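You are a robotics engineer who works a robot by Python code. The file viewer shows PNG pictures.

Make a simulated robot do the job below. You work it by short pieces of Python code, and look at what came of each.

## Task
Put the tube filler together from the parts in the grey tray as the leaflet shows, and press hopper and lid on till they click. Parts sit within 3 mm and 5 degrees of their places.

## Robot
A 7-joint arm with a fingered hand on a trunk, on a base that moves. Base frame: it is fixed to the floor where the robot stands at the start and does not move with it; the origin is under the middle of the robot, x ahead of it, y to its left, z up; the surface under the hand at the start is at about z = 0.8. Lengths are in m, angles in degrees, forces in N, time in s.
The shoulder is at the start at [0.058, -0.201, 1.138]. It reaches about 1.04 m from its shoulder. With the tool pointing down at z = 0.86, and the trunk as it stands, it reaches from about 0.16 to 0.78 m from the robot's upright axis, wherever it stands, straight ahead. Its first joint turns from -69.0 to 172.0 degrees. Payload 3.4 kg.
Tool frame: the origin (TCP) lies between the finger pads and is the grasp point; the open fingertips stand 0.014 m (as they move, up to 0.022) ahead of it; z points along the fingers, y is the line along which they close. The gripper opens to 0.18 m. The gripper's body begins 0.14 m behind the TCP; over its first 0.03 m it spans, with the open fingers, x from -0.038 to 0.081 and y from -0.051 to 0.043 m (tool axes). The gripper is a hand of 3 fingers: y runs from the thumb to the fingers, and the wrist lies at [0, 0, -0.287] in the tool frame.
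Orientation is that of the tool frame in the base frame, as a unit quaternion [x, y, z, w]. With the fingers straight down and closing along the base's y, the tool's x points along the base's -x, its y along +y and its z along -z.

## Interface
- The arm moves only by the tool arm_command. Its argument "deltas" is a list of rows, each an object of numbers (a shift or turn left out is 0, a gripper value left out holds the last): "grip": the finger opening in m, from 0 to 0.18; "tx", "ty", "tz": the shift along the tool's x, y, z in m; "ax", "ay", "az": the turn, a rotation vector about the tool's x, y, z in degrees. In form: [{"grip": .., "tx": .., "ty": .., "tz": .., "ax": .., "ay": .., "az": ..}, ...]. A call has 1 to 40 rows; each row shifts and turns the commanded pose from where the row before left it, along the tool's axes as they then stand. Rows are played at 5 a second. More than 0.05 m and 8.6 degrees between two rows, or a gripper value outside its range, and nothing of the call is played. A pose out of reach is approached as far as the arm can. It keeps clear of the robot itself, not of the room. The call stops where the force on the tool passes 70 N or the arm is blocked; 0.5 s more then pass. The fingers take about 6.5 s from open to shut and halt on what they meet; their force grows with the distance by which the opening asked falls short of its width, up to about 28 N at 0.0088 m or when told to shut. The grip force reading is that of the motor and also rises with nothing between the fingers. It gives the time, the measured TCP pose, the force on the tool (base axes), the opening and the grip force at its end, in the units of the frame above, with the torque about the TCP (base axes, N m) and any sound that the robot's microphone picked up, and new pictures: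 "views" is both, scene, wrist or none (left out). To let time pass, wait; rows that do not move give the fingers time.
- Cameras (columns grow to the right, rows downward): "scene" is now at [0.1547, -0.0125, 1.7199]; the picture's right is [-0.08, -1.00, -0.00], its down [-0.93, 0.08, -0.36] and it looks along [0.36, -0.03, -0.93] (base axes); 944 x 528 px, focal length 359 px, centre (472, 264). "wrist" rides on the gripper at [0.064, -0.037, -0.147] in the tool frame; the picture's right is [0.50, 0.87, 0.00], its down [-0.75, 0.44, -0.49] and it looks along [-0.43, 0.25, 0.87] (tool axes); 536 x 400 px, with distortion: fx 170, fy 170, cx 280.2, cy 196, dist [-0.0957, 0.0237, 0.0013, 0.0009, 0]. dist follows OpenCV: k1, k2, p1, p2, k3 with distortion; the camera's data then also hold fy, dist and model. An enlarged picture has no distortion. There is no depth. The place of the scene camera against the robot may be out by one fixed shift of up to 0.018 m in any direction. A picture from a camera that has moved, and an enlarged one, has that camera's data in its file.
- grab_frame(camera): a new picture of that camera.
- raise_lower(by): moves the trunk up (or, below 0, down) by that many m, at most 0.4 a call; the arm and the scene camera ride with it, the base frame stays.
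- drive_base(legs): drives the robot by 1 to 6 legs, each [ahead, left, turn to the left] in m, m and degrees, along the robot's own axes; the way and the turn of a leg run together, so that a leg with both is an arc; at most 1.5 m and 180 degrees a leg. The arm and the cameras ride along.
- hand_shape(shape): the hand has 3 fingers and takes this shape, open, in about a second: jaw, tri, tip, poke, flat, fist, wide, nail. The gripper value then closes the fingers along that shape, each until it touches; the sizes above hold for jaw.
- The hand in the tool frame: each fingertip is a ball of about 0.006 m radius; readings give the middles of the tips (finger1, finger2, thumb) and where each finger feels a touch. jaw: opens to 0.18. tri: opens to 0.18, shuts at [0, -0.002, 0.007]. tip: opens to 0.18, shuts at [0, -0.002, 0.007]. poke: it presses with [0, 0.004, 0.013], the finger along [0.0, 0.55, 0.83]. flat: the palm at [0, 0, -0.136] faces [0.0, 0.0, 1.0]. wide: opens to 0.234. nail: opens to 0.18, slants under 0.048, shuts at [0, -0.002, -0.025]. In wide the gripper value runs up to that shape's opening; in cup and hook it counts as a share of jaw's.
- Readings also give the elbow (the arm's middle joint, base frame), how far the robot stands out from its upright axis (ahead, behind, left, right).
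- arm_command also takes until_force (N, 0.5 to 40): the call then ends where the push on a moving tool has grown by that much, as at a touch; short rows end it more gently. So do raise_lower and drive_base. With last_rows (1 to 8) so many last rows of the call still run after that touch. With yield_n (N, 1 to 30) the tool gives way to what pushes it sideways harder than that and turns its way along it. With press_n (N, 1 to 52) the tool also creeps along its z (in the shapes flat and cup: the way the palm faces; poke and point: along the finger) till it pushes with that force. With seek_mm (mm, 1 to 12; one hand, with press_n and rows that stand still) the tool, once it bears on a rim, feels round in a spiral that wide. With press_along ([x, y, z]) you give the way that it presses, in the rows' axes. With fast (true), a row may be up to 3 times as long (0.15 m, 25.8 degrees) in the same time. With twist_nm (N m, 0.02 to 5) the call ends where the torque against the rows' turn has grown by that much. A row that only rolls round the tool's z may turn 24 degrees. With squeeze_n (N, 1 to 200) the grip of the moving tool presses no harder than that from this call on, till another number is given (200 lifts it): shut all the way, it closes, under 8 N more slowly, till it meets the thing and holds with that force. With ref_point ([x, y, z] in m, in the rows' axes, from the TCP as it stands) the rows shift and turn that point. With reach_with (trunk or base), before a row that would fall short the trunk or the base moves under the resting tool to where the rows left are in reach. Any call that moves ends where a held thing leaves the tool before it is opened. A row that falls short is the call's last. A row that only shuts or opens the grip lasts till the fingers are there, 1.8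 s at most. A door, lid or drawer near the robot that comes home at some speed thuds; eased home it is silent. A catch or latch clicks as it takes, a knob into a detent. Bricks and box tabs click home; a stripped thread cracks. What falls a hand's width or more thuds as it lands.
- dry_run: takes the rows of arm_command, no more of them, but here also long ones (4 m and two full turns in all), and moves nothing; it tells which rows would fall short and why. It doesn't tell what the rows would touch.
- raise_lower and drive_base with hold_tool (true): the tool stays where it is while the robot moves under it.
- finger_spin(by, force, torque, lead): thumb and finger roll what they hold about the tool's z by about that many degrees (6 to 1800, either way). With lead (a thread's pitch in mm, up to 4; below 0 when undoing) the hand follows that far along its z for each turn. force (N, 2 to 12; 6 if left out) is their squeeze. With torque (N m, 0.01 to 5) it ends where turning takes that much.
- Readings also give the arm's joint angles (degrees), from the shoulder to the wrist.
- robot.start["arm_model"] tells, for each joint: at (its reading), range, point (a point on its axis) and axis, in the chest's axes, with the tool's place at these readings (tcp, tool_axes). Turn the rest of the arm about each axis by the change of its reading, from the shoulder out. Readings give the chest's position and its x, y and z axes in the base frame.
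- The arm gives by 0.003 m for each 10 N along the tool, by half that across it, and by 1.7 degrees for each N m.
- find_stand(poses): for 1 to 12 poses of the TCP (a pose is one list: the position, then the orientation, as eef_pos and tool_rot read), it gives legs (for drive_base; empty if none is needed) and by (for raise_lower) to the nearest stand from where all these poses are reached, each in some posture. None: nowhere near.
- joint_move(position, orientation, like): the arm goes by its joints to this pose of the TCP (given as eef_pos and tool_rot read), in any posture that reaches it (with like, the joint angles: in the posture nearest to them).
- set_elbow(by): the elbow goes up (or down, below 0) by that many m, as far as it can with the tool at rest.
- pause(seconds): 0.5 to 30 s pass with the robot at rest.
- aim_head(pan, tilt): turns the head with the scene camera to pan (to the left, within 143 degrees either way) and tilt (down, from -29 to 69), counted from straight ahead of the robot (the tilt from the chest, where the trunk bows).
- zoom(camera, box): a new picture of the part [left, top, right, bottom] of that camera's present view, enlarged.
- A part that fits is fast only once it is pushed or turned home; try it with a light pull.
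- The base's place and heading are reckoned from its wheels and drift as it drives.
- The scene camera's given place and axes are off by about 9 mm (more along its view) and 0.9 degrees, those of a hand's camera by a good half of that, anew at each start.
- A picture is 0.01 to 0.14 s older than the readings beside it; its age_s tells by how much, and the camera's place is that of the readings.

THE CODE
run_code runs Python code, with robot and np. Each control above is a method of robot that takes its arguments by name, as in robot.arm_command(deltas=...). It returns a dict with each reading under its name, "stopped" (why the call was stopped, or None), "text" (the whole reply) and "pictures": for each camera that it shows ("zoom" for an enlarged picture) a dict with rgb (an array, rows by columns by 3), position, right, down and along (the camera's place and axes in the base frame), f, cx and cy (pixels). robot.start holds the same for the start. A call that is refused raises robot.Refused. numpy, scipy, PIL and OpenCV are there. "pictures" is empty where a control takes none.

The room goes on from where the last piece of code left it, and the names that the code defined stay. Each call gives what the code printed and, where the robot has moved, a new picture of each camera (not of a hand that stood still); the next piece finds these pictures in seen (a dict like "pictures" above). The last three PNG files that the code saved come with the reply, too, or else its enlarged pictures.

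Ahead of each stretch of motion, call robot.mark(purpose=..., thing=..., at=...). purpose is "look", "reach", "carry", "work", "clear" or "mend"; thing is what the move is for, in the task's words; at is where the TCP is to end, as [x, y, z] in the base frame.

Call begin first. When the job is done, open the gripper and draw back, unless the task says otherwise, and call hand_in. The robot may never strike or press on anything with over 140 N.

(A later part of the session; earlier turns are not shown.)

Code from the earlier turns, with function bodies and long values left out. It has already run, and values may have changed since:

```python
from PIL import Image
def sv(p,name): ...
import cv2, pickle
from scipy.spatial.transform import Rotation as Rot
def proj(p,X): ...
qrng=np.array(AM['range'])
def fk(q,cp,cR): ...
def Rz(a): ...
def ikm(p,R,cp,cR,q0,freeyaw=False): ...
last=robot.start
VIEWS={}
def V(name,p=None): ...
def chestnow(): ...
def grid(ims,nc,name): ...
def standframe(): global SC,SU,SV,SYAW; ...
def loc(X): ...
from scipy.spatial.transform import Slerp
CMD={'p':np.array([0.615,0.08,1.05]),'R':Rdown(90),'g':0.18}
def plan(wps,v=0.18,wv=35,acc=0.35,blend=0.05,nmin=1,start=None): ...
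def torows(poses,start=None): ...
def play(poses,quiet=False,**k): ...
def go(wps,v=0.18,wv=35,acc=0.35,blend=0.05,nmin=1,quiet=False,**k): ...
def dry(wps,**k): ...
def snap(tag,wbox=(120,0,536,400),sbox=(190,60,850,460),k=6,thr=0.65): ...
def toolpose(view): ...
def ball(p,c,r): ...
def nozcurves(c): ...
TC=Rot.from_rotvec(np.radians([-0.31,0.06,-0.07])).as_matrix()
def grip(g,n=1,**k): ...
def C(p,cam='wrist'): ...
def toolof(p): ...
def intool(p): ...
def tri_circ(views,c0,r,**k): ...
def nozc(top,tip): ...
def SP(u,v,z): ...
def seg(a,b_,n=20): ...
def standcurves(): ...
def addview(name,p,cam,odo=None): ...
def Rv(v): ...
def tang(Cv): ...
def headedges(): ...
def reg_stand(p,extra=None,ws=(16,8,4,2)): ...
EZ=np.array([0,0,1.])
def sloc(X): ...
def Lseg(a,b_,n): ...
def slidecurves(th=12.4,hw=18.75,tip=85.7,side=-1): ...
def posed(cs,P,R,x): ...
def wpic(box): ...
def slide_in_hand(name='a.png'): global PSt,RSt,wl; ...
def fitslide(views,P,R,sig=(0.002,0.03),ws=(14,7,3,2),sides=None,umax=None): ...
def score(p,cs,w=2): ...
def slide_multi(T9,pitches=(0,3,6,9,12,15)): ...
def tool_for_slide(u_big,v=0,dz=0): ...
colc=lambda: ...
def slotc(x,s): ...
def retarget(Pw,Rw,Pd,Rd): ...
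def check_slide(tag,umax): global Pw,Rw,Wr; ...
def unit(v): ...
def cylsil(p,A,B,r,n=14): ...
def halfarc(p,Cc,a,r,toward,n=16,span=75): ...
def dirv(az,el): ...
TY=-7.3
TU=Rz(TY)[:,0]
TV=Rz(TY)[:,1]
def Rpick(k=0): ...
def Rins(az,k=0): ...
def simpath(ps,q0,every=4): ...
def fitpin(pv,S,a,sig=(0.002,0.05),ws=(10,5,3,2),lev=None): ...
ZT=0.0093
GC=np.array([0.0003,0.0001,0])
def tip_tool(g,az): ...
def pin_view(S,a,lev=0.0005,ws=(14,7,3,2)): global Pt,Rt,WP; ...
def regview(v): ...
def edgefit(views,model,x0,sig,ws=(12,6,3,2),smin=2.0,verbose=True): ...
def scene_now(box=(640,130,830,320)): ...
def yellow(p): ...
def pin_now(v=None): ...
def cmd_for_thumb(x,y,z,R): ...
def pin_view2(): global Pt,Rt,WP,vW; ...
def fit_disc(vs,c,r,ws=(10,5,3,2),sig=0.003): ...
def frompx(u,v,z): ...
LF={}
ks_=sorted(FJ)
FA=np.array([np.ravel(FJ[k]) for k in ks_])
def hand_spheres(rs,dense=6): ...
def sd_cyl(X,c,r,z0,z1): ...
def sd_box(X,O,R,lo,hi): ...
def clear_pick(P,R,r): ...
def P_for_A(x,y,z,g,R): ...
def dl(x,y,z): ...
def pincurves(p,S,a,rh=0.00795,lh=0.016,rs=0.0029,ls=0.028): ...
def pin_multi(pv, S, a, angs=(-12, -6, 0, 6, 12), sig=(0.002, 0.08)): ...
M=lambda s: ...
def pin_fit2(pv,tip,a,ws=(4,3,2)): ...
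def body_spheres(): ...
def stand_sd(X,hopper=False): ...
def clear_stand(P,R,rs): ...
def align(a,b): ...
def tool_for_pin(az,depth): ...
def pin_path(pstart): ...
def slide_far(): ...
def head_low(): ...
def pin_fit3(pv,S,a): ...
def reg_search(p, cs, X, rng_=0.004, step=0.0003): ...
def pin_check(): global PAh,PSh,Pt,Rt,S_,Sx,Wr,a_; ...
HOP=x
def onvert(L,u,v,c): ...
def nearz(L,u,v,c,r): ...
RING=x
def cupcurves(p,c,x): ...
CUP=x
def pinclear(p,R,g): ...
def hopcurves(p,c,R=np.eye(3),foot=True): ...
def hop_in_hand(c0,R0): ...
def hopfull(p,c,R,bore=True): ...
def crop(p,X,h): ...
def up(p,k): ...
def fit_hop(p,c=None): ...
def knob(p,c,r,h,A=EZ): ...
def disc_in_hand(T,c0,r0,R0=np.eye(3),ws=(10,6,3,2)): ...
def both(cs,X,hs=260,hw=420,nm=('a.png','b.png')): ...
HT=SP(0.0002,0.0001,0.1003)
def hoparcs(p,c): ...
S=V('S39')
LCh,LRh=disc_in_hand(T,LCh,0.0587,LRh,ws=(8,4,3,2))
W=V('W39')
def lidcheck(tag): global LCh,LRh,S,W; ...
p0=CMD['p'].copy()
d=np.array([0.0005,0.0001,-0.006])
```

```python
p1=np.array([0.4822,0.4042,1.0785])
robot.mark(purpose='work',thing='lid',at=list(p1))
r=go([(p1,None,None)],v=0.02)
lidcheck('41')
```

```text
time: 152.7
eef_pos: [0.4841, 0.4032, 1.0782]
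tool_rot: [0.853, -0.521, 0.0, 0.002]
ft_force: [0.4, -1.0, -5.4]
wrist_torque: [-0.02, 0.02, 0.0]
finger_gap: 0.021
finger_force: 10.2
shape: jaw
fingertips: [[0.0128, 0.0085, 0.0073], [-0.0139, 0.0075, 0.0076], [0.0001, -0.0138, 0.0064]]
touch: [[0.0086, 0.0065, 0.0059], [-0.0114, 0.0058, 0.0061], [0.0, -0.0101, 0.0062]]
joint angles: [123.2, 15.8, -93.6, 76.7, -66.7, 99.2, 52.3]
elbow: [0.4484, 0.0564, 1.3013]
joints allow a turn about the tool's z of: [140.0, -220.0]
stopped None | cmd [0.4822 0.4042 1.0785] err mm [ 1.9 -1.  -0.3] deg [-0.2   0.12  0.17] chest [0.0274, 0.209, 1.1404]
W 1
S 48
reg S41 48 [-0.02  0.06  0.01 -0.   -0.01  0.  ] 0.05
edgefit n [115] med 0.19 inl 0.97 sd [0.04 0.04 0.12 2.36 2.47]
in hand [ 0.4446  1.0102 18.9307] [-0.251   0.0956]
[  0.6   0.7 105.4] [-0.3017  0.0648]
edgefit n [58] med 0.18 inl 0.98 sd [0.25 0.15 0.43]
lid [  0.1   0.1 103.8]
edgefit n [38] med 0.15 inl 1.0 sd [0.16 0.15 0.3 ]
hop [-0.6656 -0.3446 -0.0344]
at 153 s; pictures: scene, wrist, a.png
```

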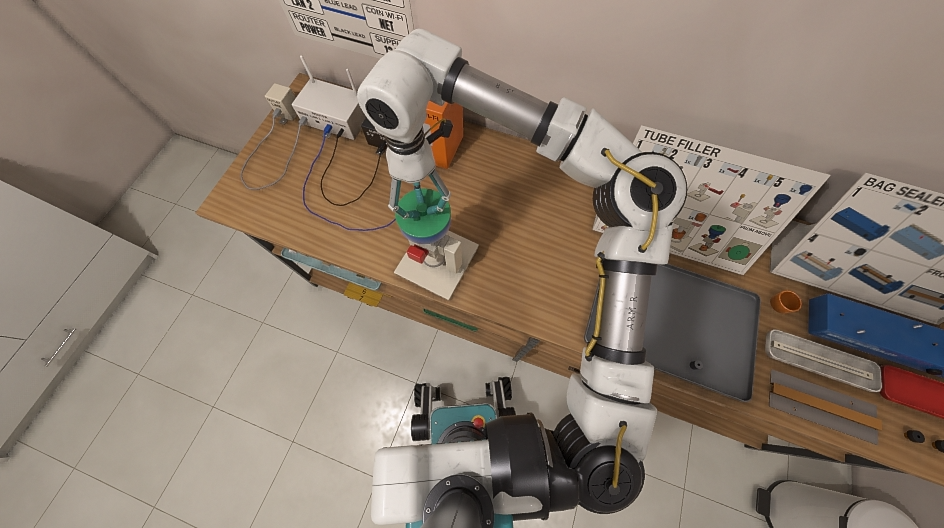

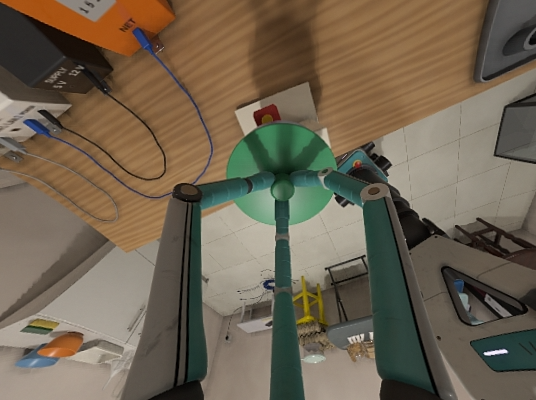

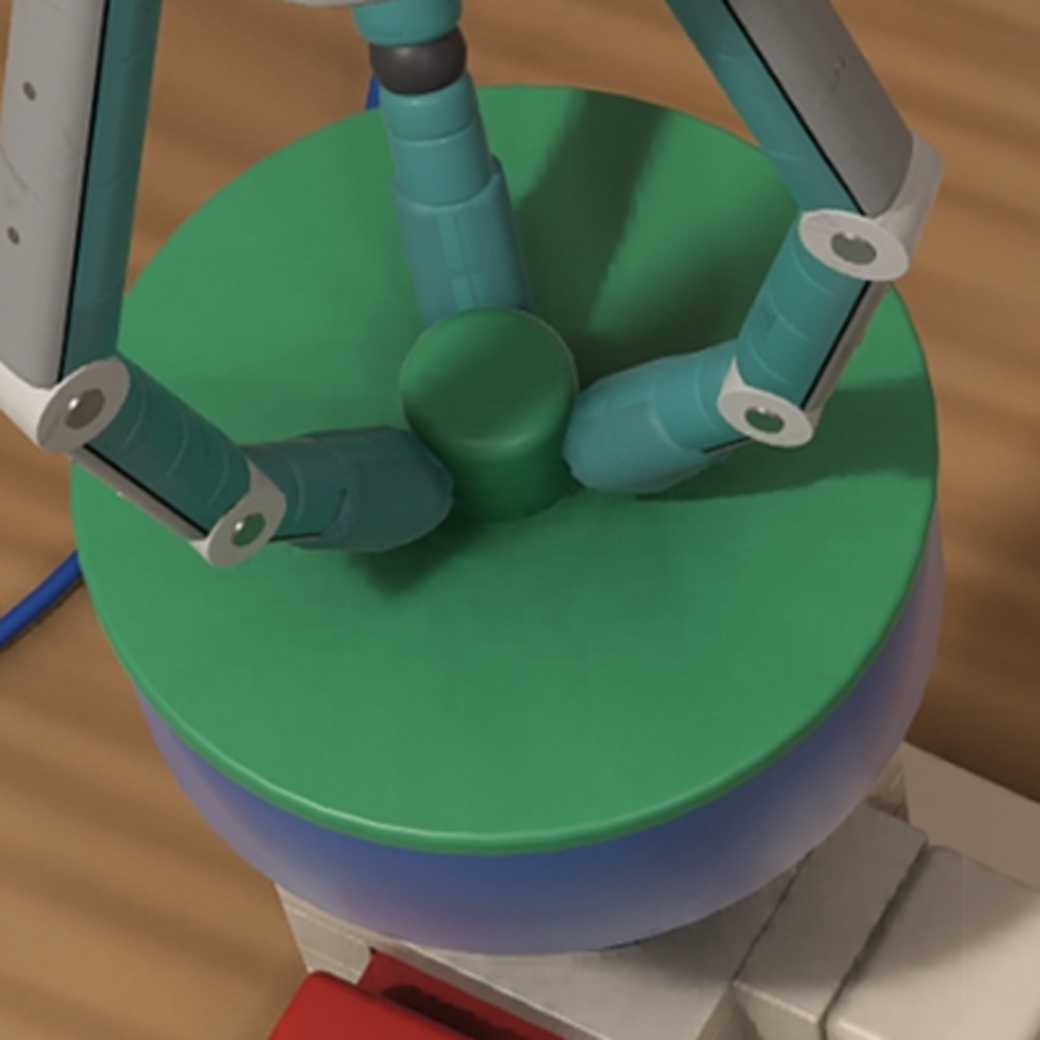

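```python
print(ks_,np.round(FA*1000,1),qrng,RING)
def sd_rev(X,c,poly,A=EZ):
    # signed distance to a solid of revolution with the (r,z) polygon about axis A through c
    d=X-c;z=d@A;rr=np.linalg.norm(d-np.outer(z,A),axis=1);P=np.c_[rr,z];poly=np.array(poly)
    best=np.full(len(P),9.);ins=np.zeros(len(P),bool)
    for a,b in zip(poly,np.roll(poly,-1,0)):
        e=b-a
        if not(a[0]<=0 and b[0]<=0):
            t=((P-a)@e/(e@e)).clip(0,1);best=np.minimum(best,np.linalg.norm(P-a-np.outer(t,e),axis=1))
        if e[1]!=0: ins^=((a[1]>P[:,1])!=(b[1]>P[:,1]))&(P[:,0]<a[0]+(P[:,1]-a[1])*e[0]/e[1])
    return np.where(ins,-best,best)
CUPP=[(0,0),(0.0257,0),(0.0278,0.034),(0.0253,0.034),(0.0234,0.003),(0,0.003)]
ZPL=0.812
def stand_all(X):
    o=stand_sd(X);del o['collar']
    o['nozzle']=sd_rev(X,SC,[(0,-0.0896),(0.0095,-0.0896),(0.012,-0.075),(0.012,-0.04),(0,-0.04)])
    o['hopper']=sd_rev(X,SC,[(0,0),(0.027,0),(0.027,0.02),(0.058,0.066),(0.059,0.104),(0,0.104)])
    o['pin']=sd_cyl(X,SP(0.055,0,0),0.007,SC[2]-0.036,SC[2]+0.012)
    o['ring']=sd_cyl(X,SC,0.0323,0.81,0.8162)
    return o
Cb_,Rb_=body_spheres()
def pinch(cb,az,th,depth,inner=270,side=1,dphi=0,beta=3.5,rt=0.0073):
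    # cb: middle of the cup's bottom. Returns the TCP pose. side=+1: pinch on the left of the approach
    a=Rz(az)[:,0];s=Rz(az+90*side)[:,0]
    y=s*np.cos(np.radians(beta))-EZ*np.sin(np.radians(beta));u=np.cross(a,y)*side
    z=a*np.sin(np.radians(th))-u*np.cos(np.radians(th));R=np.c_[np.cross(y,z),y,z]
    s2=Rz(az+(90+dphi)*side)[:,0]
    tipw=cb+EZ*(0.034-depth)+s2*(0.0253-depth*0.061-0.0045)
    R=R@Rz(270-inner)
    return tipw-R@(GC+Rz(inner)[:,0]*rt+EZ*ZT),R
def clr(P,R,rs,cb=None,skip=0.012):
    Cs,Rr,ID=hand_spheres(rs,8);X=P+np.vstack([Cs,Cb_])@R.T;RR=np.r_[Rr,Rb_]
    o={k:float((v-RR).min())*1000 for k,v in stand_all(X).items()}
    if cb is not None:
        m=Cs[:,2]<ZT-skip;o['cup']=float((sd_rev(X[:len(Cs)],cb,CUPP)-Rr)[m].min())*1000
    return o
CB=np.r_[SC[:2],ZPL]
def score(az,th,depth,**k):
    o={}
    for lift in(0,0.009):
        cb=CB+EZ*lift;P,R=pinch(cb,az,th,depth,**k)
        for kk,v in clr(P,R,0.0073,cb).items(): o[kk]=min(o.get(kk,99),v)
    return o
for inner in(270,30,150):
  for az in(-70,-55,-40,-28,-14,0,20,40):
    print(inner,az,[(th,[(k,round(v,1)) for k,v in sorted(score(az,th,0.008,inner=inner).items(),key=lambda t:t[1])[:3]]) for th in(40,45,50,55)])
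```

```text
[0.006, 0.0158, 0.0259, 0.036, 0.096] [[ 33.4 -18.   50.9 -66.2]
 [ 42.7 -17.8  58.2 -67.7]
 [ 52.3 -19.8  64.1 -69.8]
 [ 60.5 -22.   69.  -72. ]
 [ 93.6 -28.3  77.5 -77.8]] [[ -66.  170.]
 [ -23.  147.]
 [-147.  147.]
 [   2.  144.]
 [-164.  164.]
 [-115.  115.]
 [-172.  172.]] [0.4825 0.4035 0.8163 0.0323 0.0265]
270 -70 [(40, [('nozzle', -2.4), ('head', -1.4), ('cup', 7.2)]), (45, [('head', -2.3), ('nozzle', -0.7), ('cup', 6.4)]), (50, [('nozzle', 0.9), ('head', 1.3), ('cup', 4.2)]), (55, [('cup', 2.0), ('nozzle', 2.5), ('head', 5.6)])]
270 -55 [(40, [('nozzle', -2.4), ('head', 0.9), ('cup', 7.2)]), (45, [('nozzle', -0.7), ('head', 4.3), ('cup', 6.4)]), (50, [('nozzle', 0.9), ('cup', 4.2), ('ring', 6.7)]), (55, [('cup', 2.0), ('nozzle', 2.5), ('ring', 6.0)])]
270 -40 [(40, [('handle', -4.3), ('nozzle', -2.4), ('head', 7.0)]), (45, [('nozzle', -0.7), ('handle', 2.5), ('cup', 6.4)]), (50, [('nozzle', 0.9), ('cup', 4.2), ('ring', 6.7)]), (55, [('cup', 2.0), ('nozzle', 2.5), ('ring', 6.0)])]
270 -28 [(40, [('handle', -7.0), ('nozzle', -2.4), ('cup', 7.2)]), (45, [('nozzle', -0.7), ('handle', 2.4), ('cup', 6.4)]), (50, [('nozzle', 0.9), ('cup', 4.2), ('ring', 6.7)]), (55, [('cup', 2.0), ('nozzle', 2.5), ('ring', 6.0)])]
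270 -14 [(40, [('handle', -7.0), ('nozzle', -2.4), ('head', 5.5)]), (45, [('nozzle', -0.7), ('handle', 2.6), ('cup', 6.4)]), (50, [('nozzle', 0.9), ('cup', 4.2), ('ring', 6.7)]), (55, [('cup', 2.0), ('nozzle', 2.5), ('ring', 6.0)])]
270 0 [(40, [('handle', -3.0), ('nozzle', -2.4), ('head', 0.0)]), (45, [('nozzle', -0.7), ('handle', 3.1), ('cup', 6.4)]), (50, [('nozzle', 0.9), ('cup', 4.2), ('head', 5.5)]), (55, [('cup', 2.0), ('nozzle', 2.5), ('head', 4.3)])]
270 20 [(40, [('handle', -7.3), ('nozzle', -2.4), ('head', -1.4)]), (45, [('handle', -7.4), ('head', -2.3), ('nozzle', -0.7)]), (50, [('handle', -6.7), ('nozzle', 0.9), ('head', 1.3)]), (55, [('handle', -3.6), ('cup', 2.0), ('nozzle', 2.5)])]
270 40 [(40, [('handle', -14.7), ('column', -10.4), ('bridge', -5.4)]), (45, [('handle', -12.1), ('column', -12.0), ('nozzle', -0.7)]), (50, [('column', -10.1), ('handle', -7.6), ('nozzle', 0.9)]), (55, [('column', -9.2), ('handle', -1.9), ('cup', 2.0)])]
30 -70 [(40, [('hopper', -26.5), ('nozzle', -2.4), ('head', -1.4)]), (45, [('hopper', -10.8), ('head', -2.3), ('nozzle', -0.7)]), (50, [('nozzle', 0.9), ('head', 1.3), ('cup', 4.2)]), (55, [('cup', 2.0), ('nozzle', 2.5), ('head', 5.6)])]
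30 -55 [(40, [('hopper', -26.5), ('nozzle', -2.4), ('head', 0.9)]), (45, [('hopper', -10.8), ('nozzle', -0.7), ('head', 4.3)]), (50, [('nozzle', 0.9), ('cup', 4.2), ('hopper', 5.1)]), (55, [('cup', 2.0), ('nozzle', 2.5), ('ring', 6.0)])]
30 -40 [(40, [('hopper', -26.5), ('handle', -4.3), ('nozzle', -2.4)]), (45, [('hopper', -10.8), ('nozzle', -0.7), ('handle', 2.5)]), (50, [('nozzle', 0.9), ('cup', 4.2), ('hopper', 5.1)]), (55, [('cup', 2.0), ('nozzle', 2.5), ('ring', 6.0)])]
30 -28 [(40, [('hopper', -26.5), ('handle', -7.0), ('nozzle', -2.4)]), (45, [('hopper', -10.8), ('nozzle', -0.7), ('handle', 2.4)]), (50, [('nozzle', 0.9), ('cup', 4.2), ('hopper', 5.1)]), (55, [('cup', 2.0), ('nozzle', 2.5), ('ring', 6.0)])]
30 -14 [(40, [('hopper', -26.5), ('handle', -7.0), ('nozzle', -2.4)]), (45, [('hopper', -10.8), ('nozzle', -0.7), ('handle', 2.6)]), (50, [('nozzle', 0.9), ('cup', 4.2), ('hopper', 5.1)]), (55, [('cup', 2.0), ('nozzle', 2.5), ('ring', 6.0)])]
30 0 [(40, [('hopper', -26.5), ('handle', -3.0), ('nozzle', -2.4)]), (45, [('hopper', -10.8), ('nozzle', -0.7), ('handle', 3.1)]), (50, [('nozzle', 0.9), ('cup', 4.2), ('hopper', 5.1)]), (55, [('cup', 2.0), ('nozzle', 2.5), ('head', 4.3)])]
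30 20 [(40, [('hopper', -26.5), ('handle', -7.3), ('nozzle', -2.4)]), (45, [('hopper', -10.8), ('handle', -7.4), ('head', -2.3)]), (50, [('handle', -6.7), ('nozzle', 0.9), ('head', 1.3)]), (55, [('handle', -3.6), ('cup', 2.0), ('nozzle', 2.5)])]
30 40 [(40, [('hopper', -26.5), ('handle', -14.7), ('column', -10.4)]), (45, [('handle', -12.1), ('column', -12.0), ('hopper', -10.8)]), (50, [('column', -10.1), ('handle', -7.6), ('nozzle', 0.9)]), (55, [('column', -9.2), ('handle', -1.9), ('cup', 2.0)])]
150 -70 [(40, [('nozzle', -2.4), ('head', -1.4), ('cup', 7.2)]), (45, [('head', -2.3), ('nozzle', -0.7), ('cup', 6.4)]), (50, [('nozzle', 0.9), ('head', 1.3), ('cup', 4.2)]), (55, [('cup', 2.0), ('nozzle', 2.5), ('head', 5.6)])]
150 -55 [(40, [('nozzle', -2.4), ('head', 0.9), ('cup', 7.2)]), (45, [('nozzle', -0.7), ('head', 4.3), ('cup', 6.4)]), (50, [('nozzle', 0.9), ('cup', 4.2), ('ring', 6.7)]), (55, [('cup', 2.0), ('nozzle', 2.5), ('ring', 6.0)])]
150 -40 [(40, [('handle', -4.3), ('nozzle', -2.4), ('head', 7.0)]), (45, [('nozzle', -0.7), ('handle', 2.5), ('cup', 6.4)]), (50, [('nozzle', 0.9), ('cup', 4.2), ('ring', 6.7)]), (55, [('cup', 2.0), ('nozzle', 2.5), ('ring', 6.0)])]
150 -28 [(40, [('handle', -7.0), ('nozzle', -2.4), ('cup', 7.2)]), (45, [('nozzle', -0.7), ('handle', 2.4), ('cup', 6.4)]), (50, [('nozzle', 0.9), ('cup', 4.2), ('ring', 6.7)]), (55, [('cup', 2.0), ('nozzle', 2.5), ('ring', 6.0)])]
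150 -14 [(40, [('handle', -7.0), ('nozzle', -2.4), ('head', 5.5)]), (45, [('nozzle', -0.7), ('handle', 2.6), ('cup', 6.4)]), (50, [('nozzle', 0.9), ('cup', 4.2), ('ring', 6.7)]), (55, [('cup', 2.0), ('nozzle', 2.5), ('ring', 6.0)])]
150 0 [(40, [('handle', -3.0), ('nozzle', -2.4), ('head', 0.0)]), (45, [('nozzle', -0.7), ('handle', 3.1), ('cup', 6.4)]), (50, [('nozzle', 0.9), ('cup', 4.2), ('head', 5.5)]), (55, [('cup', 2.0), ('nozzle', 2.5), ('head', 4.3)])]
150 20 [(40, [('handle', -7.3), ('nozzle', -2.4), ('head', -1.4)]), (45, [('handle', -7.4), ('head', -2.3), ('nozzle', -0.7)]), (50, [('handle', -6.7), ('nozzle', 0.9), ('head', 1.3)]), (55, [('handle', -3.6), ('cup', 2.0), ('nozzle', 2.5)])]
150 40 [(40, [('handle', -14.7), ('column', -10.4), ('bridge', -5.4)]), (45, [('handle', -12.1), ('column', -12.0), ('nozzle', -0.7)]), (50, [('column', -10.1), ('handle', -7.6), ('nozzle', 0.9)]), (55, [('column', -9.2), ('handle', -1.9), ('cup', 2.0)])]
at 153 s; pictures: none, as the robot has not moved
```

```python
cp,cR=chestnow();q0=np.array(last['joint angles'],float)
CB0=np.r_[CUP[:2],0.7997]
rng=np.random.default_rng(1)
def sols(P,R,n=10):
    out=[]
    for q in [q0,np.array([109,105,-94,80,-94,96,41.])]+[qrng[:,0]+(qrng[:,1]-qrng[:,0])*rng.random(7) for _ in range(n)]:
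        qq,e,m,pts=ikm(P,R,cp,cR,q)
        ea=np.degrees(Rot.from_matrix(fk(qq,cp,cR)[1]@R.T).magnitude())
        if e<0.002 and ea<0.5 and not any(np.abs(qq-o[0]).max()<15 for o in out): out.append((qq,m,pts[3]))
    return out
for az in(-40,-28,-14,0):
    P,R=pinch(CB,az,52,0.008)
    print('place',az,np.round(P,3))
    for q,m,el in sols(P,R): print('   ',np.round(q),round(m),np.round(el,2))
for az in(-80,-60,-40,-20,0):
    P,R=pinch(CB0,az,52,0.008)
    print('pick',az,np.round(P,3))
    for q,m,el in sols(P,R): print('   ',np.round(q),round(m),np.round(el,2))
print(TC,TU,TV,TY)
```

```text
place -40 [0.495 0.429 0.844]
    [ 111.  -18. -121.   92.   89. -105.   71.] 5 [0.4  0.27 1.2 ]
place -28 [0.489 0.431 0.844]
    [ 111.  -16. -117.   80. -104.  103. -133.] 7 [0.4  0.26 1.21]
place -14 [0.482 0.432 0.844]
    [  24.  -22.  -55.   94.  -56. -112.  -29.] 1 [0.16 0.22 0.81]
    [ 114.  -11. -123.  114.   71.  -99.   66.] 12 [0.42 0.23 1.23]
place 0 [0.475 0.431 0.844]
    [ 114.   -8. -116.  105. -119.   96. -138.] 15 [0.43 0.22 1.23]
    [ 114.   -6. -125.  124.   58.  -97.   61.] 17 [0.44 0.2  1.23]
pick -80 [ 0.598 -0.519  0.831]
    [ -10.   72.   26.   84. -160.   91.  169.] 3 [ 0.21 -0.33  1.03]
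    [120.  24. 121.  92.  18.  -0. 132.] 26 [ 0.46 -0.05  1.25]
    [ -30.  122.  -20.   77. -106.   52. -155.] 17 [ 0.34 -0.25  1.28]
    [ 56.  11.  76.  97. 126.  61.  92.] 34 [0.4  0.01 0.9 ]
    [ 57.  93. -79.  95.  38. -81.  26.] 34 [ 0.23 -0.34  1.14]
    [ 54.  13.  63.  78. -63. -62. -63.] 36 [0.4  0.   0.89]
    [-27.  81.  15.  94.  30. -87.  17.] 28 [ 0.21 -0.34  1.08]
    [  86.    9.  101.   77. -101.  -29.  -69.] 32 [0.48 0.05 1.06]
pick -60 [ 0.592 -0.51   0.831]
    [ 134.  112. -124.   95. -152.   73.  160.] 12 [ 0.13 -0.35  1.05]
    [ -18.  124.  -34.   91. -128.   38. -147.] 23 [ 0.31 -0.25  1.31]
    [ 71. 104. -99. 105.  27. -64.  20.] 39 [ 0.16 -0.35  1.16]
    [132.  32. 122.  98. -12. -20. 135.] 25 [ 0.42 -0.11  1.3 ]
    [ 32.  18.  52.  95. -27. -74. -77.] 41 [ 0.3  -0.06  0.82]
    [  4. 114. -54. 106.  29. -49.  46.] 33 [ 0.24 -0.31  1.27]
    [ 71.   7.  98. 106. 151.  52.  40.] 13 [0.45 0.05 0.97]
    [ 32. 107. -70. 106.  29. -57.  32.] 38 [ 0.19 -0.34  1.22]
pick -40 [ 0.584 -0.504  0.831]
    [ 114.  119. -110.   97. -140.   50.  143.] 24 [ 0.07 -0.35  1.08]
    [  0.  31.  49. 106.   9. -74. -72.] 38 [ 0.15 -0.19  0.82]
    [ 27. 116. -80. 104.   0. -32.  49.] 31 [ 0.17 -0.33  1.27]
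    [  52.   14.   74.  101.  -17.  -75. -127.] 37 [ 0.39 -0.01  0.88]
    [  11.  119.  -54.   99. -151.   30. -153.] 13 [ 0.22 -0.3   1.3 ]
    [ -37.   51.   62.   98. -146.   60.  123.] 18 [ 0.06 -0.32  0.97]
    [-52. 147. -49. 107. 164.  42. -55.] 0 [ 0.44 -0.11  1.28]
    [  66.  114. -102.  107.   12.  -39.   19.] 33 [ 0.11 -0.35  1.2 ]
pick -20 [ 0.575 -0.502  0.831]
    [  71.  118.  -98.   89. -103.    9.  116.] 29 [ 0.07 -0.35  1.2 ]
    [-12. 126. -60. 107. 141.  35. -86.] 21 [ 0.28 -0.26  1.33]
    [ -26.   41.   69.   90. -124.   57.   77.] 40 [ 0.05 -0.28  0.91]
    [ 44. 118. -90.  89. -75.  -7. 102.] 29 [ 0.13 -0.34  1.26]
    [ 53. 118. -96.  89. -64.  -5.  87.] 29 [ 0.1  -0.35  1.24]
    [-17.  36.  58. 107.  39. -65. -87.] 37 [ 0.08 -0.24  0.86]
    [  63.  118. -104.   93.  -39.   -7.   57.] 29 [ 0.08 -0.35  1.22]
    [130.  41. 123. 107. 139.  59. -56.] 24 [ 0.41 -0.16  1.27]
    [  24.   25.   70.  104.   19.  -87. -122.] 28 [ 0.26 -0.12  0.82]
pick 0 [ 0.565 -0.503  0.831]
    [ 105.  124. -118.   79.  -43.   26.   26.] 23 [ 0.02 -0.35  1.1 ]
    [-10. 120. -73.  76. -99. -46. 142.] 27 [ 0.26 -0.29  1.29]
    [ 39. 118. -93.  99.  82.  21. -68.] 29 [ 0.13 -0.33  1.27]
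    [131.  51. 116.  98. 117.  71. -58.] 31 [ 0.38 -0.22  1.25]
    [114.  47. 117.  97. 126.  83. -51.] 30 [ 0.42 -0.19  1.2 ]
    [132.  53. 109.  76. -71. -70. 144.] 28 [ 0.37 -0.23  1.25]
    [  79.  121. -100.   97.  121.  -12. -122.] 26 [ 0.05 -0.35  1.19]
[[ 1.      0.0012  0.0011]
 [-0.0012  1.      0.0054]
 [-0.001  -0.0054  1.    ]] [ 0.9919 -0.1271 -0.    ] [0.1271 0.9919 0.    ] -7.3
at 153 s; pictures: none, as the robot has not moved
```

```python
p0=CMD['p'].copy()
def fulltest(azp,azq,inner=270,th=52,verbose=False):
    Pp,Rp=pinch(CB0,azp,th,0.008,inner=inner);Pq,Rq=pinch(CB,azq,th,0.008,inner=inner)
    aq=Rz(azq)[:,0]
    sl=Slerp([0,1],Rot.from_matrix([CMD['R'],Rp]))
    wp=[(p0+[0,0,0.04],CMD['R']),(np.array([0.51,0.22,1.11]),sl(0.2).as_matrix()),(np.array([0.58,-0.2,1.0]),sl(0.7).as_matrix()),(Pp+[0,0,0.06],Rp),(Pp,Rp),(Pp+[-0.02,0.01,0.07],Rp),(np.array([0.52,-0.1,0.9]),Slerp([0,1],Rot.from_matrix([Rp,Rq]))(0.7).as_matrix()),(np.array([0.40,0.25,0.88]),Rq),(Pq-aq*0.11+EZ*0.02,Rq),(Pq+EZ*0.009,Rq),(Pq,Rq)]
    ps=[(p,R,0.02) for p,R in wp]
    print(azp,azq,inner,robot.dry_run(deltas=torows(ps))['text'])
    if verbose: simpath(plan([(p,R,None) for p,R in wp],v=0.2),q0)
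fulltest(-40,-14,verbose=True)
fulltest(-40,-14,inner=150)
fulltest(-40,-14,inner=30)
fulltest(-10,-14,verbose=True)
```

```text
-40 -14 270 would fall short: row 7, 8, 9, 10, 11 (row 7: joint 4 at its end (1 is at the shoulder); short by 0.092 m and 4.0 degrees; another posture of the arm reaches the last pose; with reach_with the robot looks for a place from which the rows are in reach)
fingertips at the last pose, as now bent (base frame): [[0.483, 0.44, 0.831], [0.499, 0.438, 0.852], [0.485, 0.418, 0.843]]
0 [123.  16. -93.  77. -67.  99.  52.] 0.0 0.0 elbow [0.45 0.06 1.3 ] wrist [0.48 0.4  1.37]
4 [129.  33. -93.  93. -69.  98.  67.] 0.0 0.0 elbow [ 0.44 -0.06  1.31] wrist [0.46 0.29 1.4 ]
8 [133.  59. -95. 113. -79.  96.  85.] 0.0 0.0 elbow [ 0.38 -0.21  1.27] wrist [0.43 0.13 1.36]
12 [134.  83. -96. 125. -94.  96.  96.] 0.0 0.0 elbow [ 0.28 -0.32  1.18] wrist [ 0.4 -0.   1.3]
16 [ 133.  105.  -97.  127. -111.   91.  102.] 0.0 0.0 elbow [ 0.17 -0.35  1.1 ] wrist [ 0.39 -0.11  1.23]
20 [ 132.  119. -101.  122. -126.   81.  108.] 0.0 0.0 elbow [ 0.09 -0.35  1.04] wrist [ 0.39 -0.21  1.16]
24 [ 136.  126. -107.  108. -137.   69.  118.] 0.0 0.0 elbow [ 0.06 -0.33  1.01] wrist [ 0.41 -0.31  1.09]
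28 [ 139.  128. -112.  101. -143.   63.  124.] 0.0 0.0 elbow [ 0.05 -0.33  0.99] wrist [ 0.41 -0.35  1.04]
32 [ 137.  131. -110.  122. -142.   75.  130.] 0.0 0.0 elbow [ 0.03 -0.32  0.99] wrist [ 0.37 -0.24  1.08]
36 [ 140.  126. -119.  142. -146.   88.  144.] 0.0 0.0 elbow [ 0.07 -0.33  0.99] wrist [ 0.34 -0.1   1.08]
40 [ 159.   95. -147.  144. -136.   95.  172.] 0.0375 6.2 elbow [ 0.23 -0.34  1.11] wrist [0.35 0.   1.1 ]
44 [  53.   60.  -42.  144. -144.  115.  172.] 0.0777 10.7 elbow [ 0.36 -0.23  1.01] wrist [0.34 0.12 1.08]
48 [  49.   40.  -54.  144. -164.  115.  172.] 0.1033 18.1 elbow [ 0.38 -0.12  0.92] wrist [0.29 0.21 1.03]
52 [  59.   18.  -64.  127. -164.  115.  172.] 0.0997 25.9 elbow [0.42 0.03 0.92] wrist [0.28 0.34 1.04]
56 [  68.    8.  -68.  106. -164.  115.  172.] 0.0743 17.4 elbow [0.44 0.11 0.96] wrist [0.33 0.45 1.04]
58 [  69.    8.  -69.  104. -164.  115.  172.] 0.0655 15.8 elbow [0.44 0.11 0.96] wrist [0.34 0.45 1.03]
-40 -14 150 would fall short: row 7, 8, 9, 10, 11 (row 7: joint 4 at its end (1 is at the shoulder); short by 0.091 m and 4.0 degrees; another posture of the arm reaches the last pose; with reach_with the robot looks for a place from which the rows are in reach)
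fingertips at the last pose, as now bent (base frame): [[0.498, 0.437, 0.851], [0.484, 0.416, 0.842], [0.482, 0.44, 0.832]]
-40 -14 30 would fall short: row 7, 8, 9, 10, 11 (row 7: joint 4 at its end (1 is at the shoulder); short by 0.091 m and 4.0 degrees; another posture of the arm reaches the last pose; with reach_with the robot looks for a place from which the rows are in reach)
fingertips at the last pose, as now bent (base frame): [[0.485, 0.417, 0.842], [0.482, 0.441, 0.83], [0.497, 0.438, 0.851]]
-10 -14 270 would fall short: row 7, 8, 9, 10, 11 (row 7: joint 4 at its end (1 is at the shoulder); short by 0.07 m and 0.0 degrees; another posture of the arm reaches the last pose; with reach_with the robot looks for a place from which the rows are in reach)
fingertips at the last pose, as now bent (base frame): [[0.483, 0.441, 0.831], [0.499, 0.438, 0.852], [0.485, 0.418, 0.843]]
0 [123.  16. -93.  77. -67.  99.  52.] 0.0 0.0 elbow [0.45 0.06 1.3 ] wrist [0.48 0.4  1.37]
4 [128.  34. -92.  92. -68.  98.  63.] 0.0 0.0 elbow [ 0.44 -0.06  1.31] wrist [0.47 0.28 1.4 ]
8 [130.  61. -92. 111. -76.  94.  74.] 0.0 0.0 elbow [ 0.37 -0.23  1.25] wrist [0.45 0.1  1.37]
12 [130.  89. -93. 120. -87.  90.  76.] 0.0 0.0 elbow [ 0.25 -0.33  1.16] wrist [ 0.42 -0.05  1.31]
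16 [130. 111. -94. 118. -96.  82.  74.] 0.0 0.0 elbow [ 0.13 -0.35  1.08] wrist [ 0.4  -0.19  1.24]
20 [ 131.  126.  -98.  109. -101.   70.   70.] 0.0 0.0 elbow [ 0.05 -0.34  1.03] wrist [ 0.37 -0.3   1.17]
24 [ 136.  132. -103.   93. -103.   58.   67.] 0.0 0.0 elbow [ 0.03 -0.32  0.99] wrist [ 0.35 -0.41  1.09]
28 [ 139.  135. -106.   87. -103.   53.   65.] 0.0 0.0 elbow [ 0.02 -0.31  0.96] wrist [ 0.34 -0.45  1.05]
32 [ 136.  140. -104.  114. -116.   60.   90.] 0.0 0.0 elbow [-0.02 -0.29  0.96] wrist [ 0.32 -0.31  1.08]
36 [ 142.  139. -113.  139. -134.   74.  117.] 0.0 0.0 elbow [ 0.01 -0.29  0.94] wrist [ 0.31 -0.15  1.08]
40 [  69.   93.  -60.  144. -134.   86.  172.] 0.0398 6.4 elbow [ 0.23 -0.34  1.15] wrist [ 0.35 -0.    1.1 ]
44 [  57.   59.  -47.  144. -143.  115.  172.] 0.074 10.0 elbow [ 0.37 -0.22  1.01] wrist [0.33 0.13 1.09]
48 [  50.   40.  -55.  144. -164.  115.  172.] 0.1024 18.1 elbow [ 0.38 -0.12  0.92] wrist [0.29 0.21 1.03]
52 [  59.   18.  -64.  127. -164.  115.  172.] 0.0998 25.9 elbow [0.42 0.03 0.92] wrist [0.28 0.35 1.04]
56 [  68.    8.  -68.  106. -164.  115.  172.] 0.0742 17.4 elbow [0.44 0.11 0.96] wrist [0.33 0.45 1.04]
58 [  69.    8.  -69.  104. -164.  115.  172.] 0.0655 15.8 elbow [0.44 0.11 0.96] wrist [0.34 0.45 1.03]
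at 153 s; pictures: scene, wrist
```

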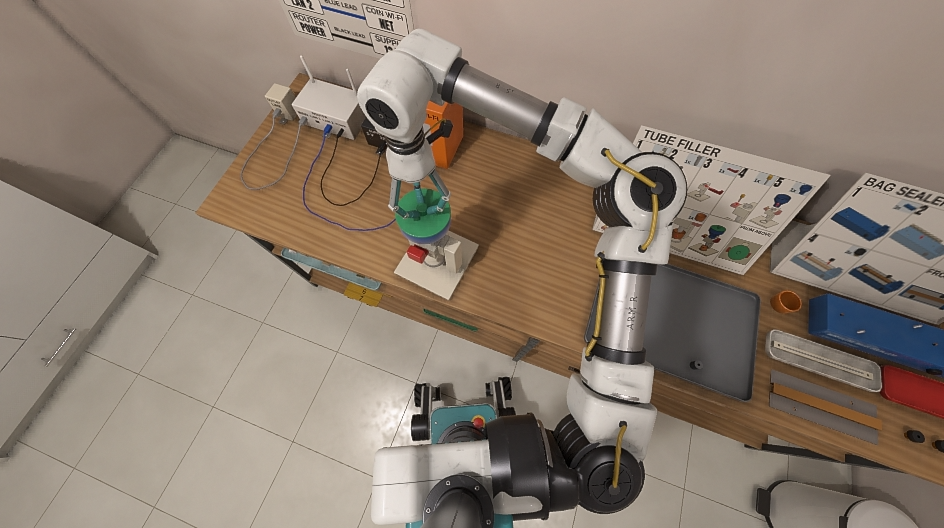

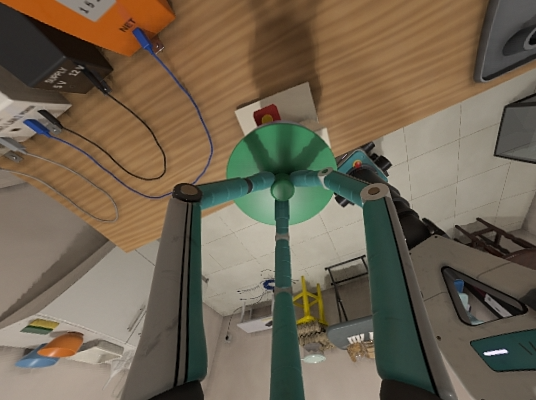

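```python
print(LF)
def topview(p,z,x0,x1,y0,y1,res=0.0005):
    xs=np.arange(x1,x0,-res);ys=np.arange(y1,y0,-res);Y,X=np.meshgrid(ys,xs)
    uv=proj(p,np.c_[X.ravel(),Y.ravel(),np.full(X.size,z)]).reshape(X.shape+(2,)).astype(np.float32)-0.5
    im=cv2.remap(np.ascontiguousarray(p['rgb']),uv[...,0],uv[...,1],cv2.INTER_LINEAR)
    for x in np.arange(np.ceil(x0/0.05)*0.05,x1,0.05):
        v=int((x1-x)/res);cv2.line(im,(0,v),(im.shape[1],v),(255,255,0),1);cv2.putText(im,'%.2f'%x,(2,v-2),0,0.45,(255,255,0),1)
    for y in np.arange(np.ceil(y0/0.05)*0.05,y1,0.05):
        u=int((y1-y)/res);cv2.line(im,(u,0),(u,im.shape[0]),(255,255,0),1);cv2.putText(im,'%.2f'%y,(u+2,12),0,0.4,(255,255,0),1)
    return im
Image.fromarray(topview(V('S41'),0.815,0.35,0.75,-0.7,-0.25)).save('a.png')
Image.fromarray(topview(V('S36'),0.80,0.25,0.95,-0.6,0.65,0.001)).save('b.png')
print([k for k in VIEWS])
```

```text
{'s1': {'rgb': array([[[135, 104,  72],
        [134, 103,  72],
        [134, 103,  72],
        ...,
        [ 25,  62, 117],
        [ 27,  63, 119],
        [ 27,  64, 120]],

       [[135, 104,  73],
        [134, 104,  72],
        [134, 103,  72],
        ...,
        [ 25,  60, 114],
        [ 26,  61, 116],
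        [ 26,  62, 117]],

       [[135, 104,  72],
        [135, 104,  72],
        [134, 103,  72],
        ...,
        [ 24,  59, 111],
        [ 25,  59, 112],
        [ 24,  59, 113]],

       ...,

       [[171, 140, 103],
        [169, 139, 103],
        [169, 137, 103],
        ...,
        [115, 109, 102],
        [117, 111, 103],
        [119, 114, 106]],

       [[170, 139, 103],
        [168, 137, 102],
        [167, 136, 102],
        ...,
        [118, 112, 104],
        [119, 113, 105],
        [120, 114, 106]],

       [[168, 137, 103],
        [166, 135, 101],
        [164, 133, 100],
        ...,
        [119, 114, 105],
        [121, 115, 107],
        [120, 115, 107]]], shape=(600, 600, 3), dtype=uint8), 'position': array([ 0.0647, -0.0398, -0.1438]), 'right': array([ 0.6502,  0.561 , -0.5123]), 'down': array([-0.7558,  0.5464, -0.361 ]), 'along': array([0.0774, 0.6219, 0.7792]), 'f': np.float64(799.1840569278306), 'cx': 300.0, 'cy': 300.0}, '4': {'rgb': array([[[ 95,  71,  46],
        [ 97,  72,  46],
        [ 98,  73,  48],
        ...,
        [ 99,  97,  97],
        [ 98,  98,  97],
        [ 98,  96,  97]],

       [[ 96,  71,  46],
        [ 98,  73,  47],
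        [ 99,  74,  48],
        ...,
        [ 98,  97,  97],
        [ 98,  97,  97],
        [ 98,  97,  97]],

       [[ 96,  71,  46],
        [ 98,  73,  48],
        [100,  75,  49],
        ...,
        [ 99,  98,  98],
        [ 99,  97,  98],
        [ 98,  96,  97]],

       ...,

       [[155, 128, 100],
        [157, 127,  97],
        [156, 126,  96],
        ...,
        [137, 128, 114],
        [140, 132, 116],
        [137, 128, 112]],

       [[151, 126,  99],
        [157, 127,  97],
        [157, 126,  96],
        ...,
        [121, 114, 101],
        [133, 125, 110],
        [137, 128, 112]],

       [[151, 127,  99],
        [158, 127,  98],
        [157, 126,  96],
        ...,
        [108, 103,  91],
        [118, 111,  98],
        [132, 124, 109]]], shape=(600, 600, 3), dtype=uint8), 'position': array([ 0.0647, -0.0398, -0.1438]), 'right': array([ 0.6276,  0.6841, -0.3715]), 'down': array([-0.7697,  0.4739, -0.4278]), 'along': array([-0.1166,  0.5544,  0.824 ]), 'f': np.float64(755.7647445699198), 'cx': 300.0, 'cy': 300.0}, '5': {'rgb': array([[[106,  92,  75],
        [107,  93,  76],
        [107,  94,  75],
        ...,
        [145, 133, 112],
        [143, 132, 114],
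        [191, 183, 167]],

       [[106,  92,  75],
        [107,  93,  76],
        [108,  94,  75],
        ...,
        [149, 139, 119],
        [143, 131, 111],
        [173, 163, 148]],

       [[106,  92,  75],
        [107,  93,  75],
        [108,  95,  77],
        ...,
        [177, 168, 150],
        [143, 131, 111],
        [143, 134, 114]],

       ...,

       [[194, 186, 169],
        [194, 187, 170],
        [194, 187, 170],
        ...,
        [ 87,  77,  64],
        [ 88,  78,  65],
        [ 87,  78,  64]],

       [[194, 186, 169],
        [194, 187, 170],
        [194, 187, 170],
        ...,
        [ 86,  77,  64],
        [ 88,  79,  64],
        [ 87,  77,  64]],

       [[194, 186, 169],
        [193, 186, 169],
        [193, 186, 170],
        ...,
        [ 87,  78,  65],
        [ 88,  78,  65],
        [ 87,  78,  64]]], shape=(600, 600, 3), dtype=uint8), 'position': array([ 0.0647, -0.0398, -0.1438]), 'right': array([ 0.6276,  0.6841, -0.3715]), 'down': array([-0.7697,  0.4739, -0.4278]), 'along': array([-0.1166,  0.5544,  0.824 ]), 'f': np.float64(755.7647445699198), 'cx': 300.0, 'cy': 300.0}}
['S0', 'W0', 'S1', 'W1', 'W2', 'S2', 'W3', 'S3', 'W4', 'S4', 'W5', 'S5', 'W6', 'S6', 'W8', 'S8', 'W10', 'S10', 'W13', 'S13', 'Wp20', 'Wp21', 'Ss22', 'Wp23', 'Wp24', 'Wp25', 'Wp26', 'Wp27', 'Ss28', 'W20', 'S20', 'W30', 'S30', 'W31', 'S31', 'S32', 'W33', 'S33', 'W34', 'S34', 'W35', 'S35', 'W36', 'S36', 'W37', 'S37', 'W38', 'S38', 'W39', 'S39', 'W40', 'S40', 'W41', 'S41']
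at 153 s; pictures: a.png, b.png
```

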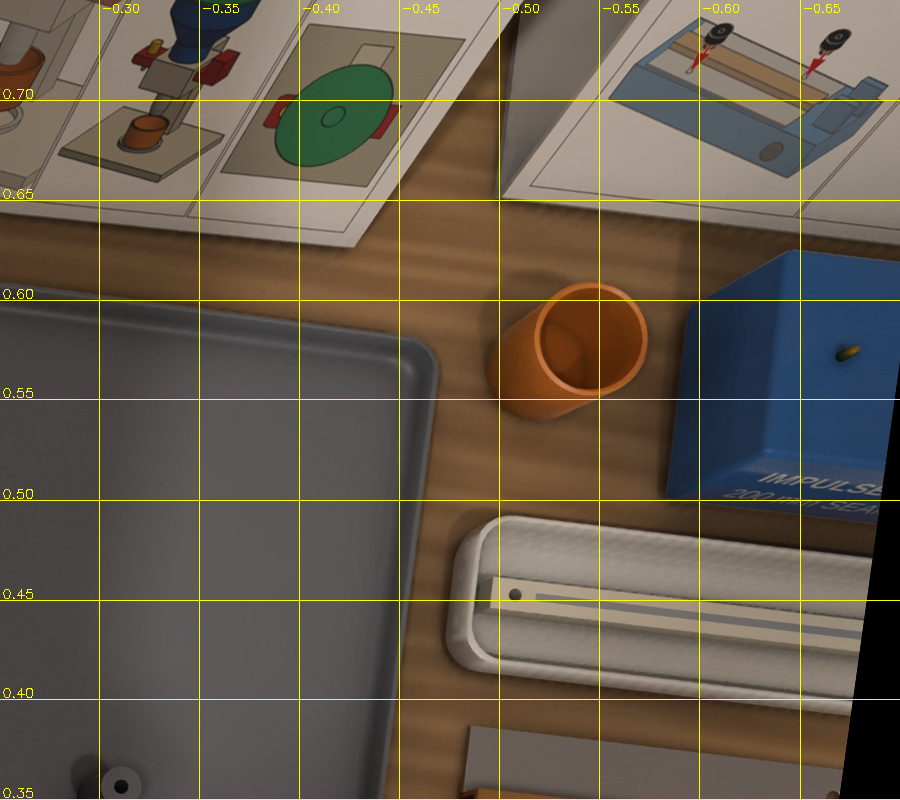

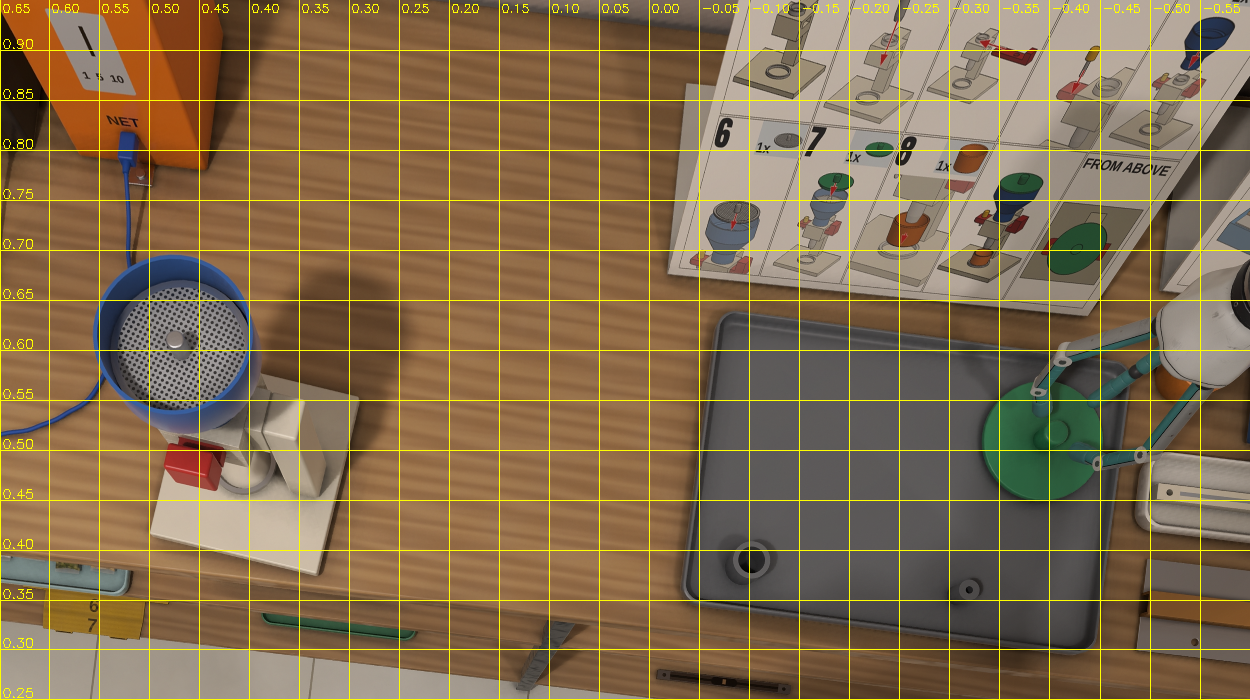

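```python
def carry_wps(azp,azq,inner=270,th=52):
    Pp,Rp=pinch(CB0,azp,th,0.008,inner=inner);Pq,Rq=pinch(CB,azq,th,0.008,inner=inner)
    Ra=lambda az:pinch(CB,az,th,0.008,inner=inner)[1]
    return Pp,Rp,Pq,Rq,[(Pp+[0,0,0.075],Rp,None),(np.array([0.63,-0.04,0.90]),Ra(-14),None),(np.array([0.56,0.17,0.89]),Ra(-14),None),(np.array([0.395,0.34,0.875]),Ra(azq),None),(np.array([0.402,0.445,Pq[2]+0.014]),Rq,None),(Pq+EZ*0.009,Rq,None),(Pq,Rq,None)]
def fulltest(azp,azq,inner=270,th=52,verbose=False):
    Pp,Rp,Pq,Rq,cw=carry_wps(azp,azq,inner,th)
    sl=Slerp([0,1],Rot.from_matrix([CMD['R'],Rp]))
    wp=[(p0+[0,0,0.04],CMD['R'],None),(np.array([0.51,0.22,1.11]),sl(0.2).as_matrix(),None),(np.array([0.58,-0.2,1.0]),sl(0.7).as_matrix(),None),(Pp+[0,0,0.06],Rp,None),(Pp,Rp,None)]+cw
    print(azp,azq,inner,robot.dry_run(deltas=torows([(p,R,0.02) for p,R,_ in wp]))['text'].split('\n')[0])
    if verbose: simpath(plan(wp,v=0.2),q0)
for azq in(0,-14,-28):
  for inner in(270,150,30):
    fulltest(-30,azq,inner)
fulltest(-30,-14,150,verbose=True)
Pp,Rp,Pq,Rq,cw=carry_wps(-30,-14)
qf=ikm(Pp,Rp,cp,cR,np.array([66,114,-102,107,12,-39,19.]))[0];print(qf)
simpath(plan(cw,v=0.2,start=dict(p=Pp,R=Rp,g=0)),qf)
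```

```text
-30 0 270 would fall short: row 8, 9, 10, 11, 12 (row 8: joint 6, 7 at its end (1 is at the shoulder); short by 0.085 m and 0.0 degrees; another posture of the arm reaches the last pose; with reach_with the robot looks for a place from which the rows are in reach)
-30 0 150 every row is in reach
-30 0 30 every row is in reach
-30 -14 270 would fall short: row 8, 9, 10, 11, 12 (row 8: joint 6, 7 at its end (1 is at the shoulder); short by 0.085 m and 0.0 degrees; another posture of the arm reaches the last pose; with reach_with the robot looks for a place from which the rows are in reach)
-30 -14 150 every row is in reach
-30 -14 30 every row is in reach
-30 -28 270 would fall short: row 8, 9, 10, 11, 12 (row 8: joint 6, 7 at its end (1 is at the shoulder); short by 0.085 m and 0.0 degrees; another posture of the arm reaches the last pose; with reach_with the robot looks for a place from which the rows are in reach)
-30 -28 150 every row is in reach
-30 -28 30 every row is in reach
-30 -14 150 every row is in reach
0 [123.  16. -93.  77. -67.  99.  52.] 0.0 0.0 elbow [0.45 0.06 1.3 ] wrist [0.48 0.4  1.37]
4 [127.  26. -93.  83. -68. 108.  39.] 0.0 0.0 elbow [ 0.45 -0.01  1.31] wrist [0.49 0.33 1.4 ]
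8 [128.  43. -96.  97. -77. 114.  17.] 0.0 0.0 elbow [ 0.43 -0.12  1.29] wrist [0.49 0.22 1.37]
12 [ 133.   62. -104.  110.  -92.  115.  -10.] 0.0 0.0 elbow [ 0.37 -0.23  1.26] wrist [0.48 0.11 1.31]
16 [ 137.   85. -108.  119. -115.  111.  -46.] 0.0 0.0 elbow [ 0.27 -0.32  1.17] wrist [ 0.47 -0.03  1.24]
20 [ 133.  110. -104.  119. -132.   94.  -84.] 0.0 0.0 elbow [ 0.14 -0.35  1.07] wrist [ 0.43 -0.17  1.17]
24 [ 129.  125. -104.  104. -131.   63. -118.] 0.0 0.0 elbow [ 0.05 -0.34  1.03] wrist [ 0.4  -0.33  1.09]
28 [ 128.  127. -106.   97. -128.   52. -128.] 0.0 0.0 elbow [ 0.03 -0.34  1.03] wrist [ 0.39 -0.38  1.06]
32 [ 129.  125. -108.  115. -134.   63. -114.] 0.0 0.0 elbow [ 0.05 -0.34  1.03] wrist [ 0.39 -0.26  1.08]
36 [ 133.  112. -119.  130. -142.   75.  -93.] 0.0 0.0 elbow [ 0.13 -0.35  1.06] wrist [ 0.4  -0.12  1.08]
40 [ 130.   81. -126.  135. -142.   83.  -61.] 0.0 0.0 elbow [ 0.29 -0.31  1.17] wrist [0.41 0.02 1.08]
44 [ 117.   48. -116.  134. -134.   99.  -34.] 0.0 0.0 elbow [ 0.44 -0.15  1.22] wrist [0.36 0.17 1.07]
48 [ 108.   20. -107.  128. -124.  115.  -16.] 0.0 0.0 elbow [0.48 0.04 1.2 ] wrist [0.28 0.3  1.06]
52 [ 109.   -8. -107.  113. -110.  115.   -3.] 0.0 0.0 elbow [0.43 0.22 1.2 ] wrist [0.18 0.42 1.05]
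56 [ 108.  -11. -110.   95. -116.  107.  -16.] 0.0 0.0 elbow [0.42 0.24 1.2 ] wrist [0.25 0.5  1.03]
58 [ 107.  -10. -111.   94. -117.  105.  -18.] 0.0 0.0 elbow [0.43 0.23 1.19] wrist [0.27 0.5  1.02]
[ 52.6446 116.4608 -97.8149 101.5995  -7.9665 -22.7283  37.4258]
0 [ 52. 117. -97. 102.  -7. -23.  37.] 0.0 0.0 elbow [ 0.11 -0.34  1.24] wrist [ 0.39 -0.38  1.01]
4 [ 40. 125. -83. 115.   2. -26.  33.] 0.0 0.0 elbow [ 0.11 -0.32  1.31] wrist [ 0.39 -0.32  1.08]
8 [ 32. 122. -69. 133.   7. -45.  30.] 0.0 0.0 elbow [ 0.15 -0.32  1.3 ] wrist [ 0.4  -0.18  1.08]
12 [ 24. 102. -47. 143.  16. -73.  16.] 0.0 0.0 elbow [ 0.22 -0.34  1.2 ] wrist [ 0.41 -0.05  1.08]
16 [  30.   53.  -41.  144.    3. -112.  -13.] 0.0 0.0 elbow [ 0.3  -0.22  0.92] wrist [0.39 0.1  1.07]
20 [ 102.   37. -118.  144.   41. -115.   47.] 0.0101 1.0 elbow [ 0.48 -0.08  1.15] wrist [0.34 0.25 1.06]
24 [ 111.    5. -118.  142.   69. -115.   77.] 0.0 0.0 elbow [0.47 0.13 1.21] wrist [0.22 0.36 1.06]
28 [ 108.  -13. -114.  120.   74. -113.   73.] 0.0 0.0 elbow [0.41 0.25 1.2 ] wrist [0.19 0.49 1.04]
32 [ 109.   -9. -120.  114.   67. -105.   64.] 0.0 0.0 elbow [0.43 0.22 1.2 ] wrist [0.27 0.5  1.02]
at 153 s; pictures: scene, wrist
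```

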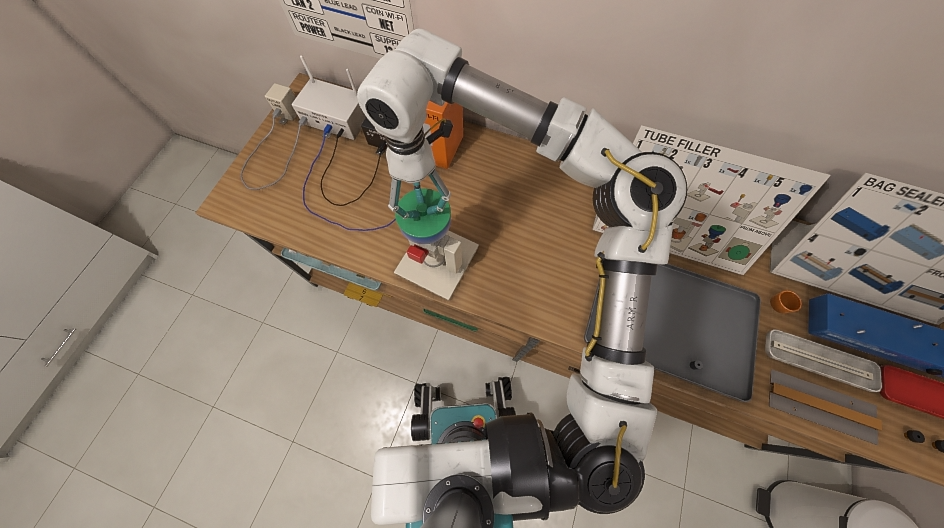

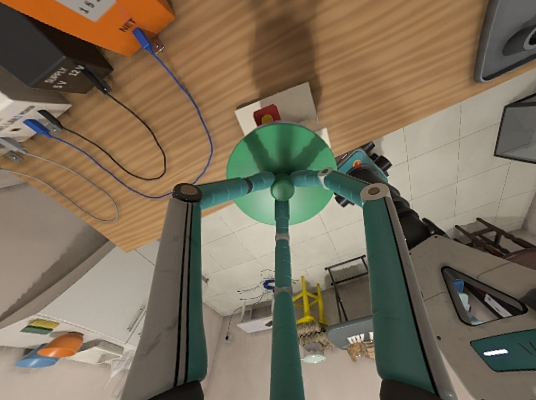

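```python
ims=[]
for z in(0.815,0.825):
    for v in('S41','W36'):
        ims.append(topview(V(v),z,0.42,0.62,-0.60,-0.40,0.0004))
grid(ims,2,'a.png')
```

```text
at 153 s; pictures: a.png
```

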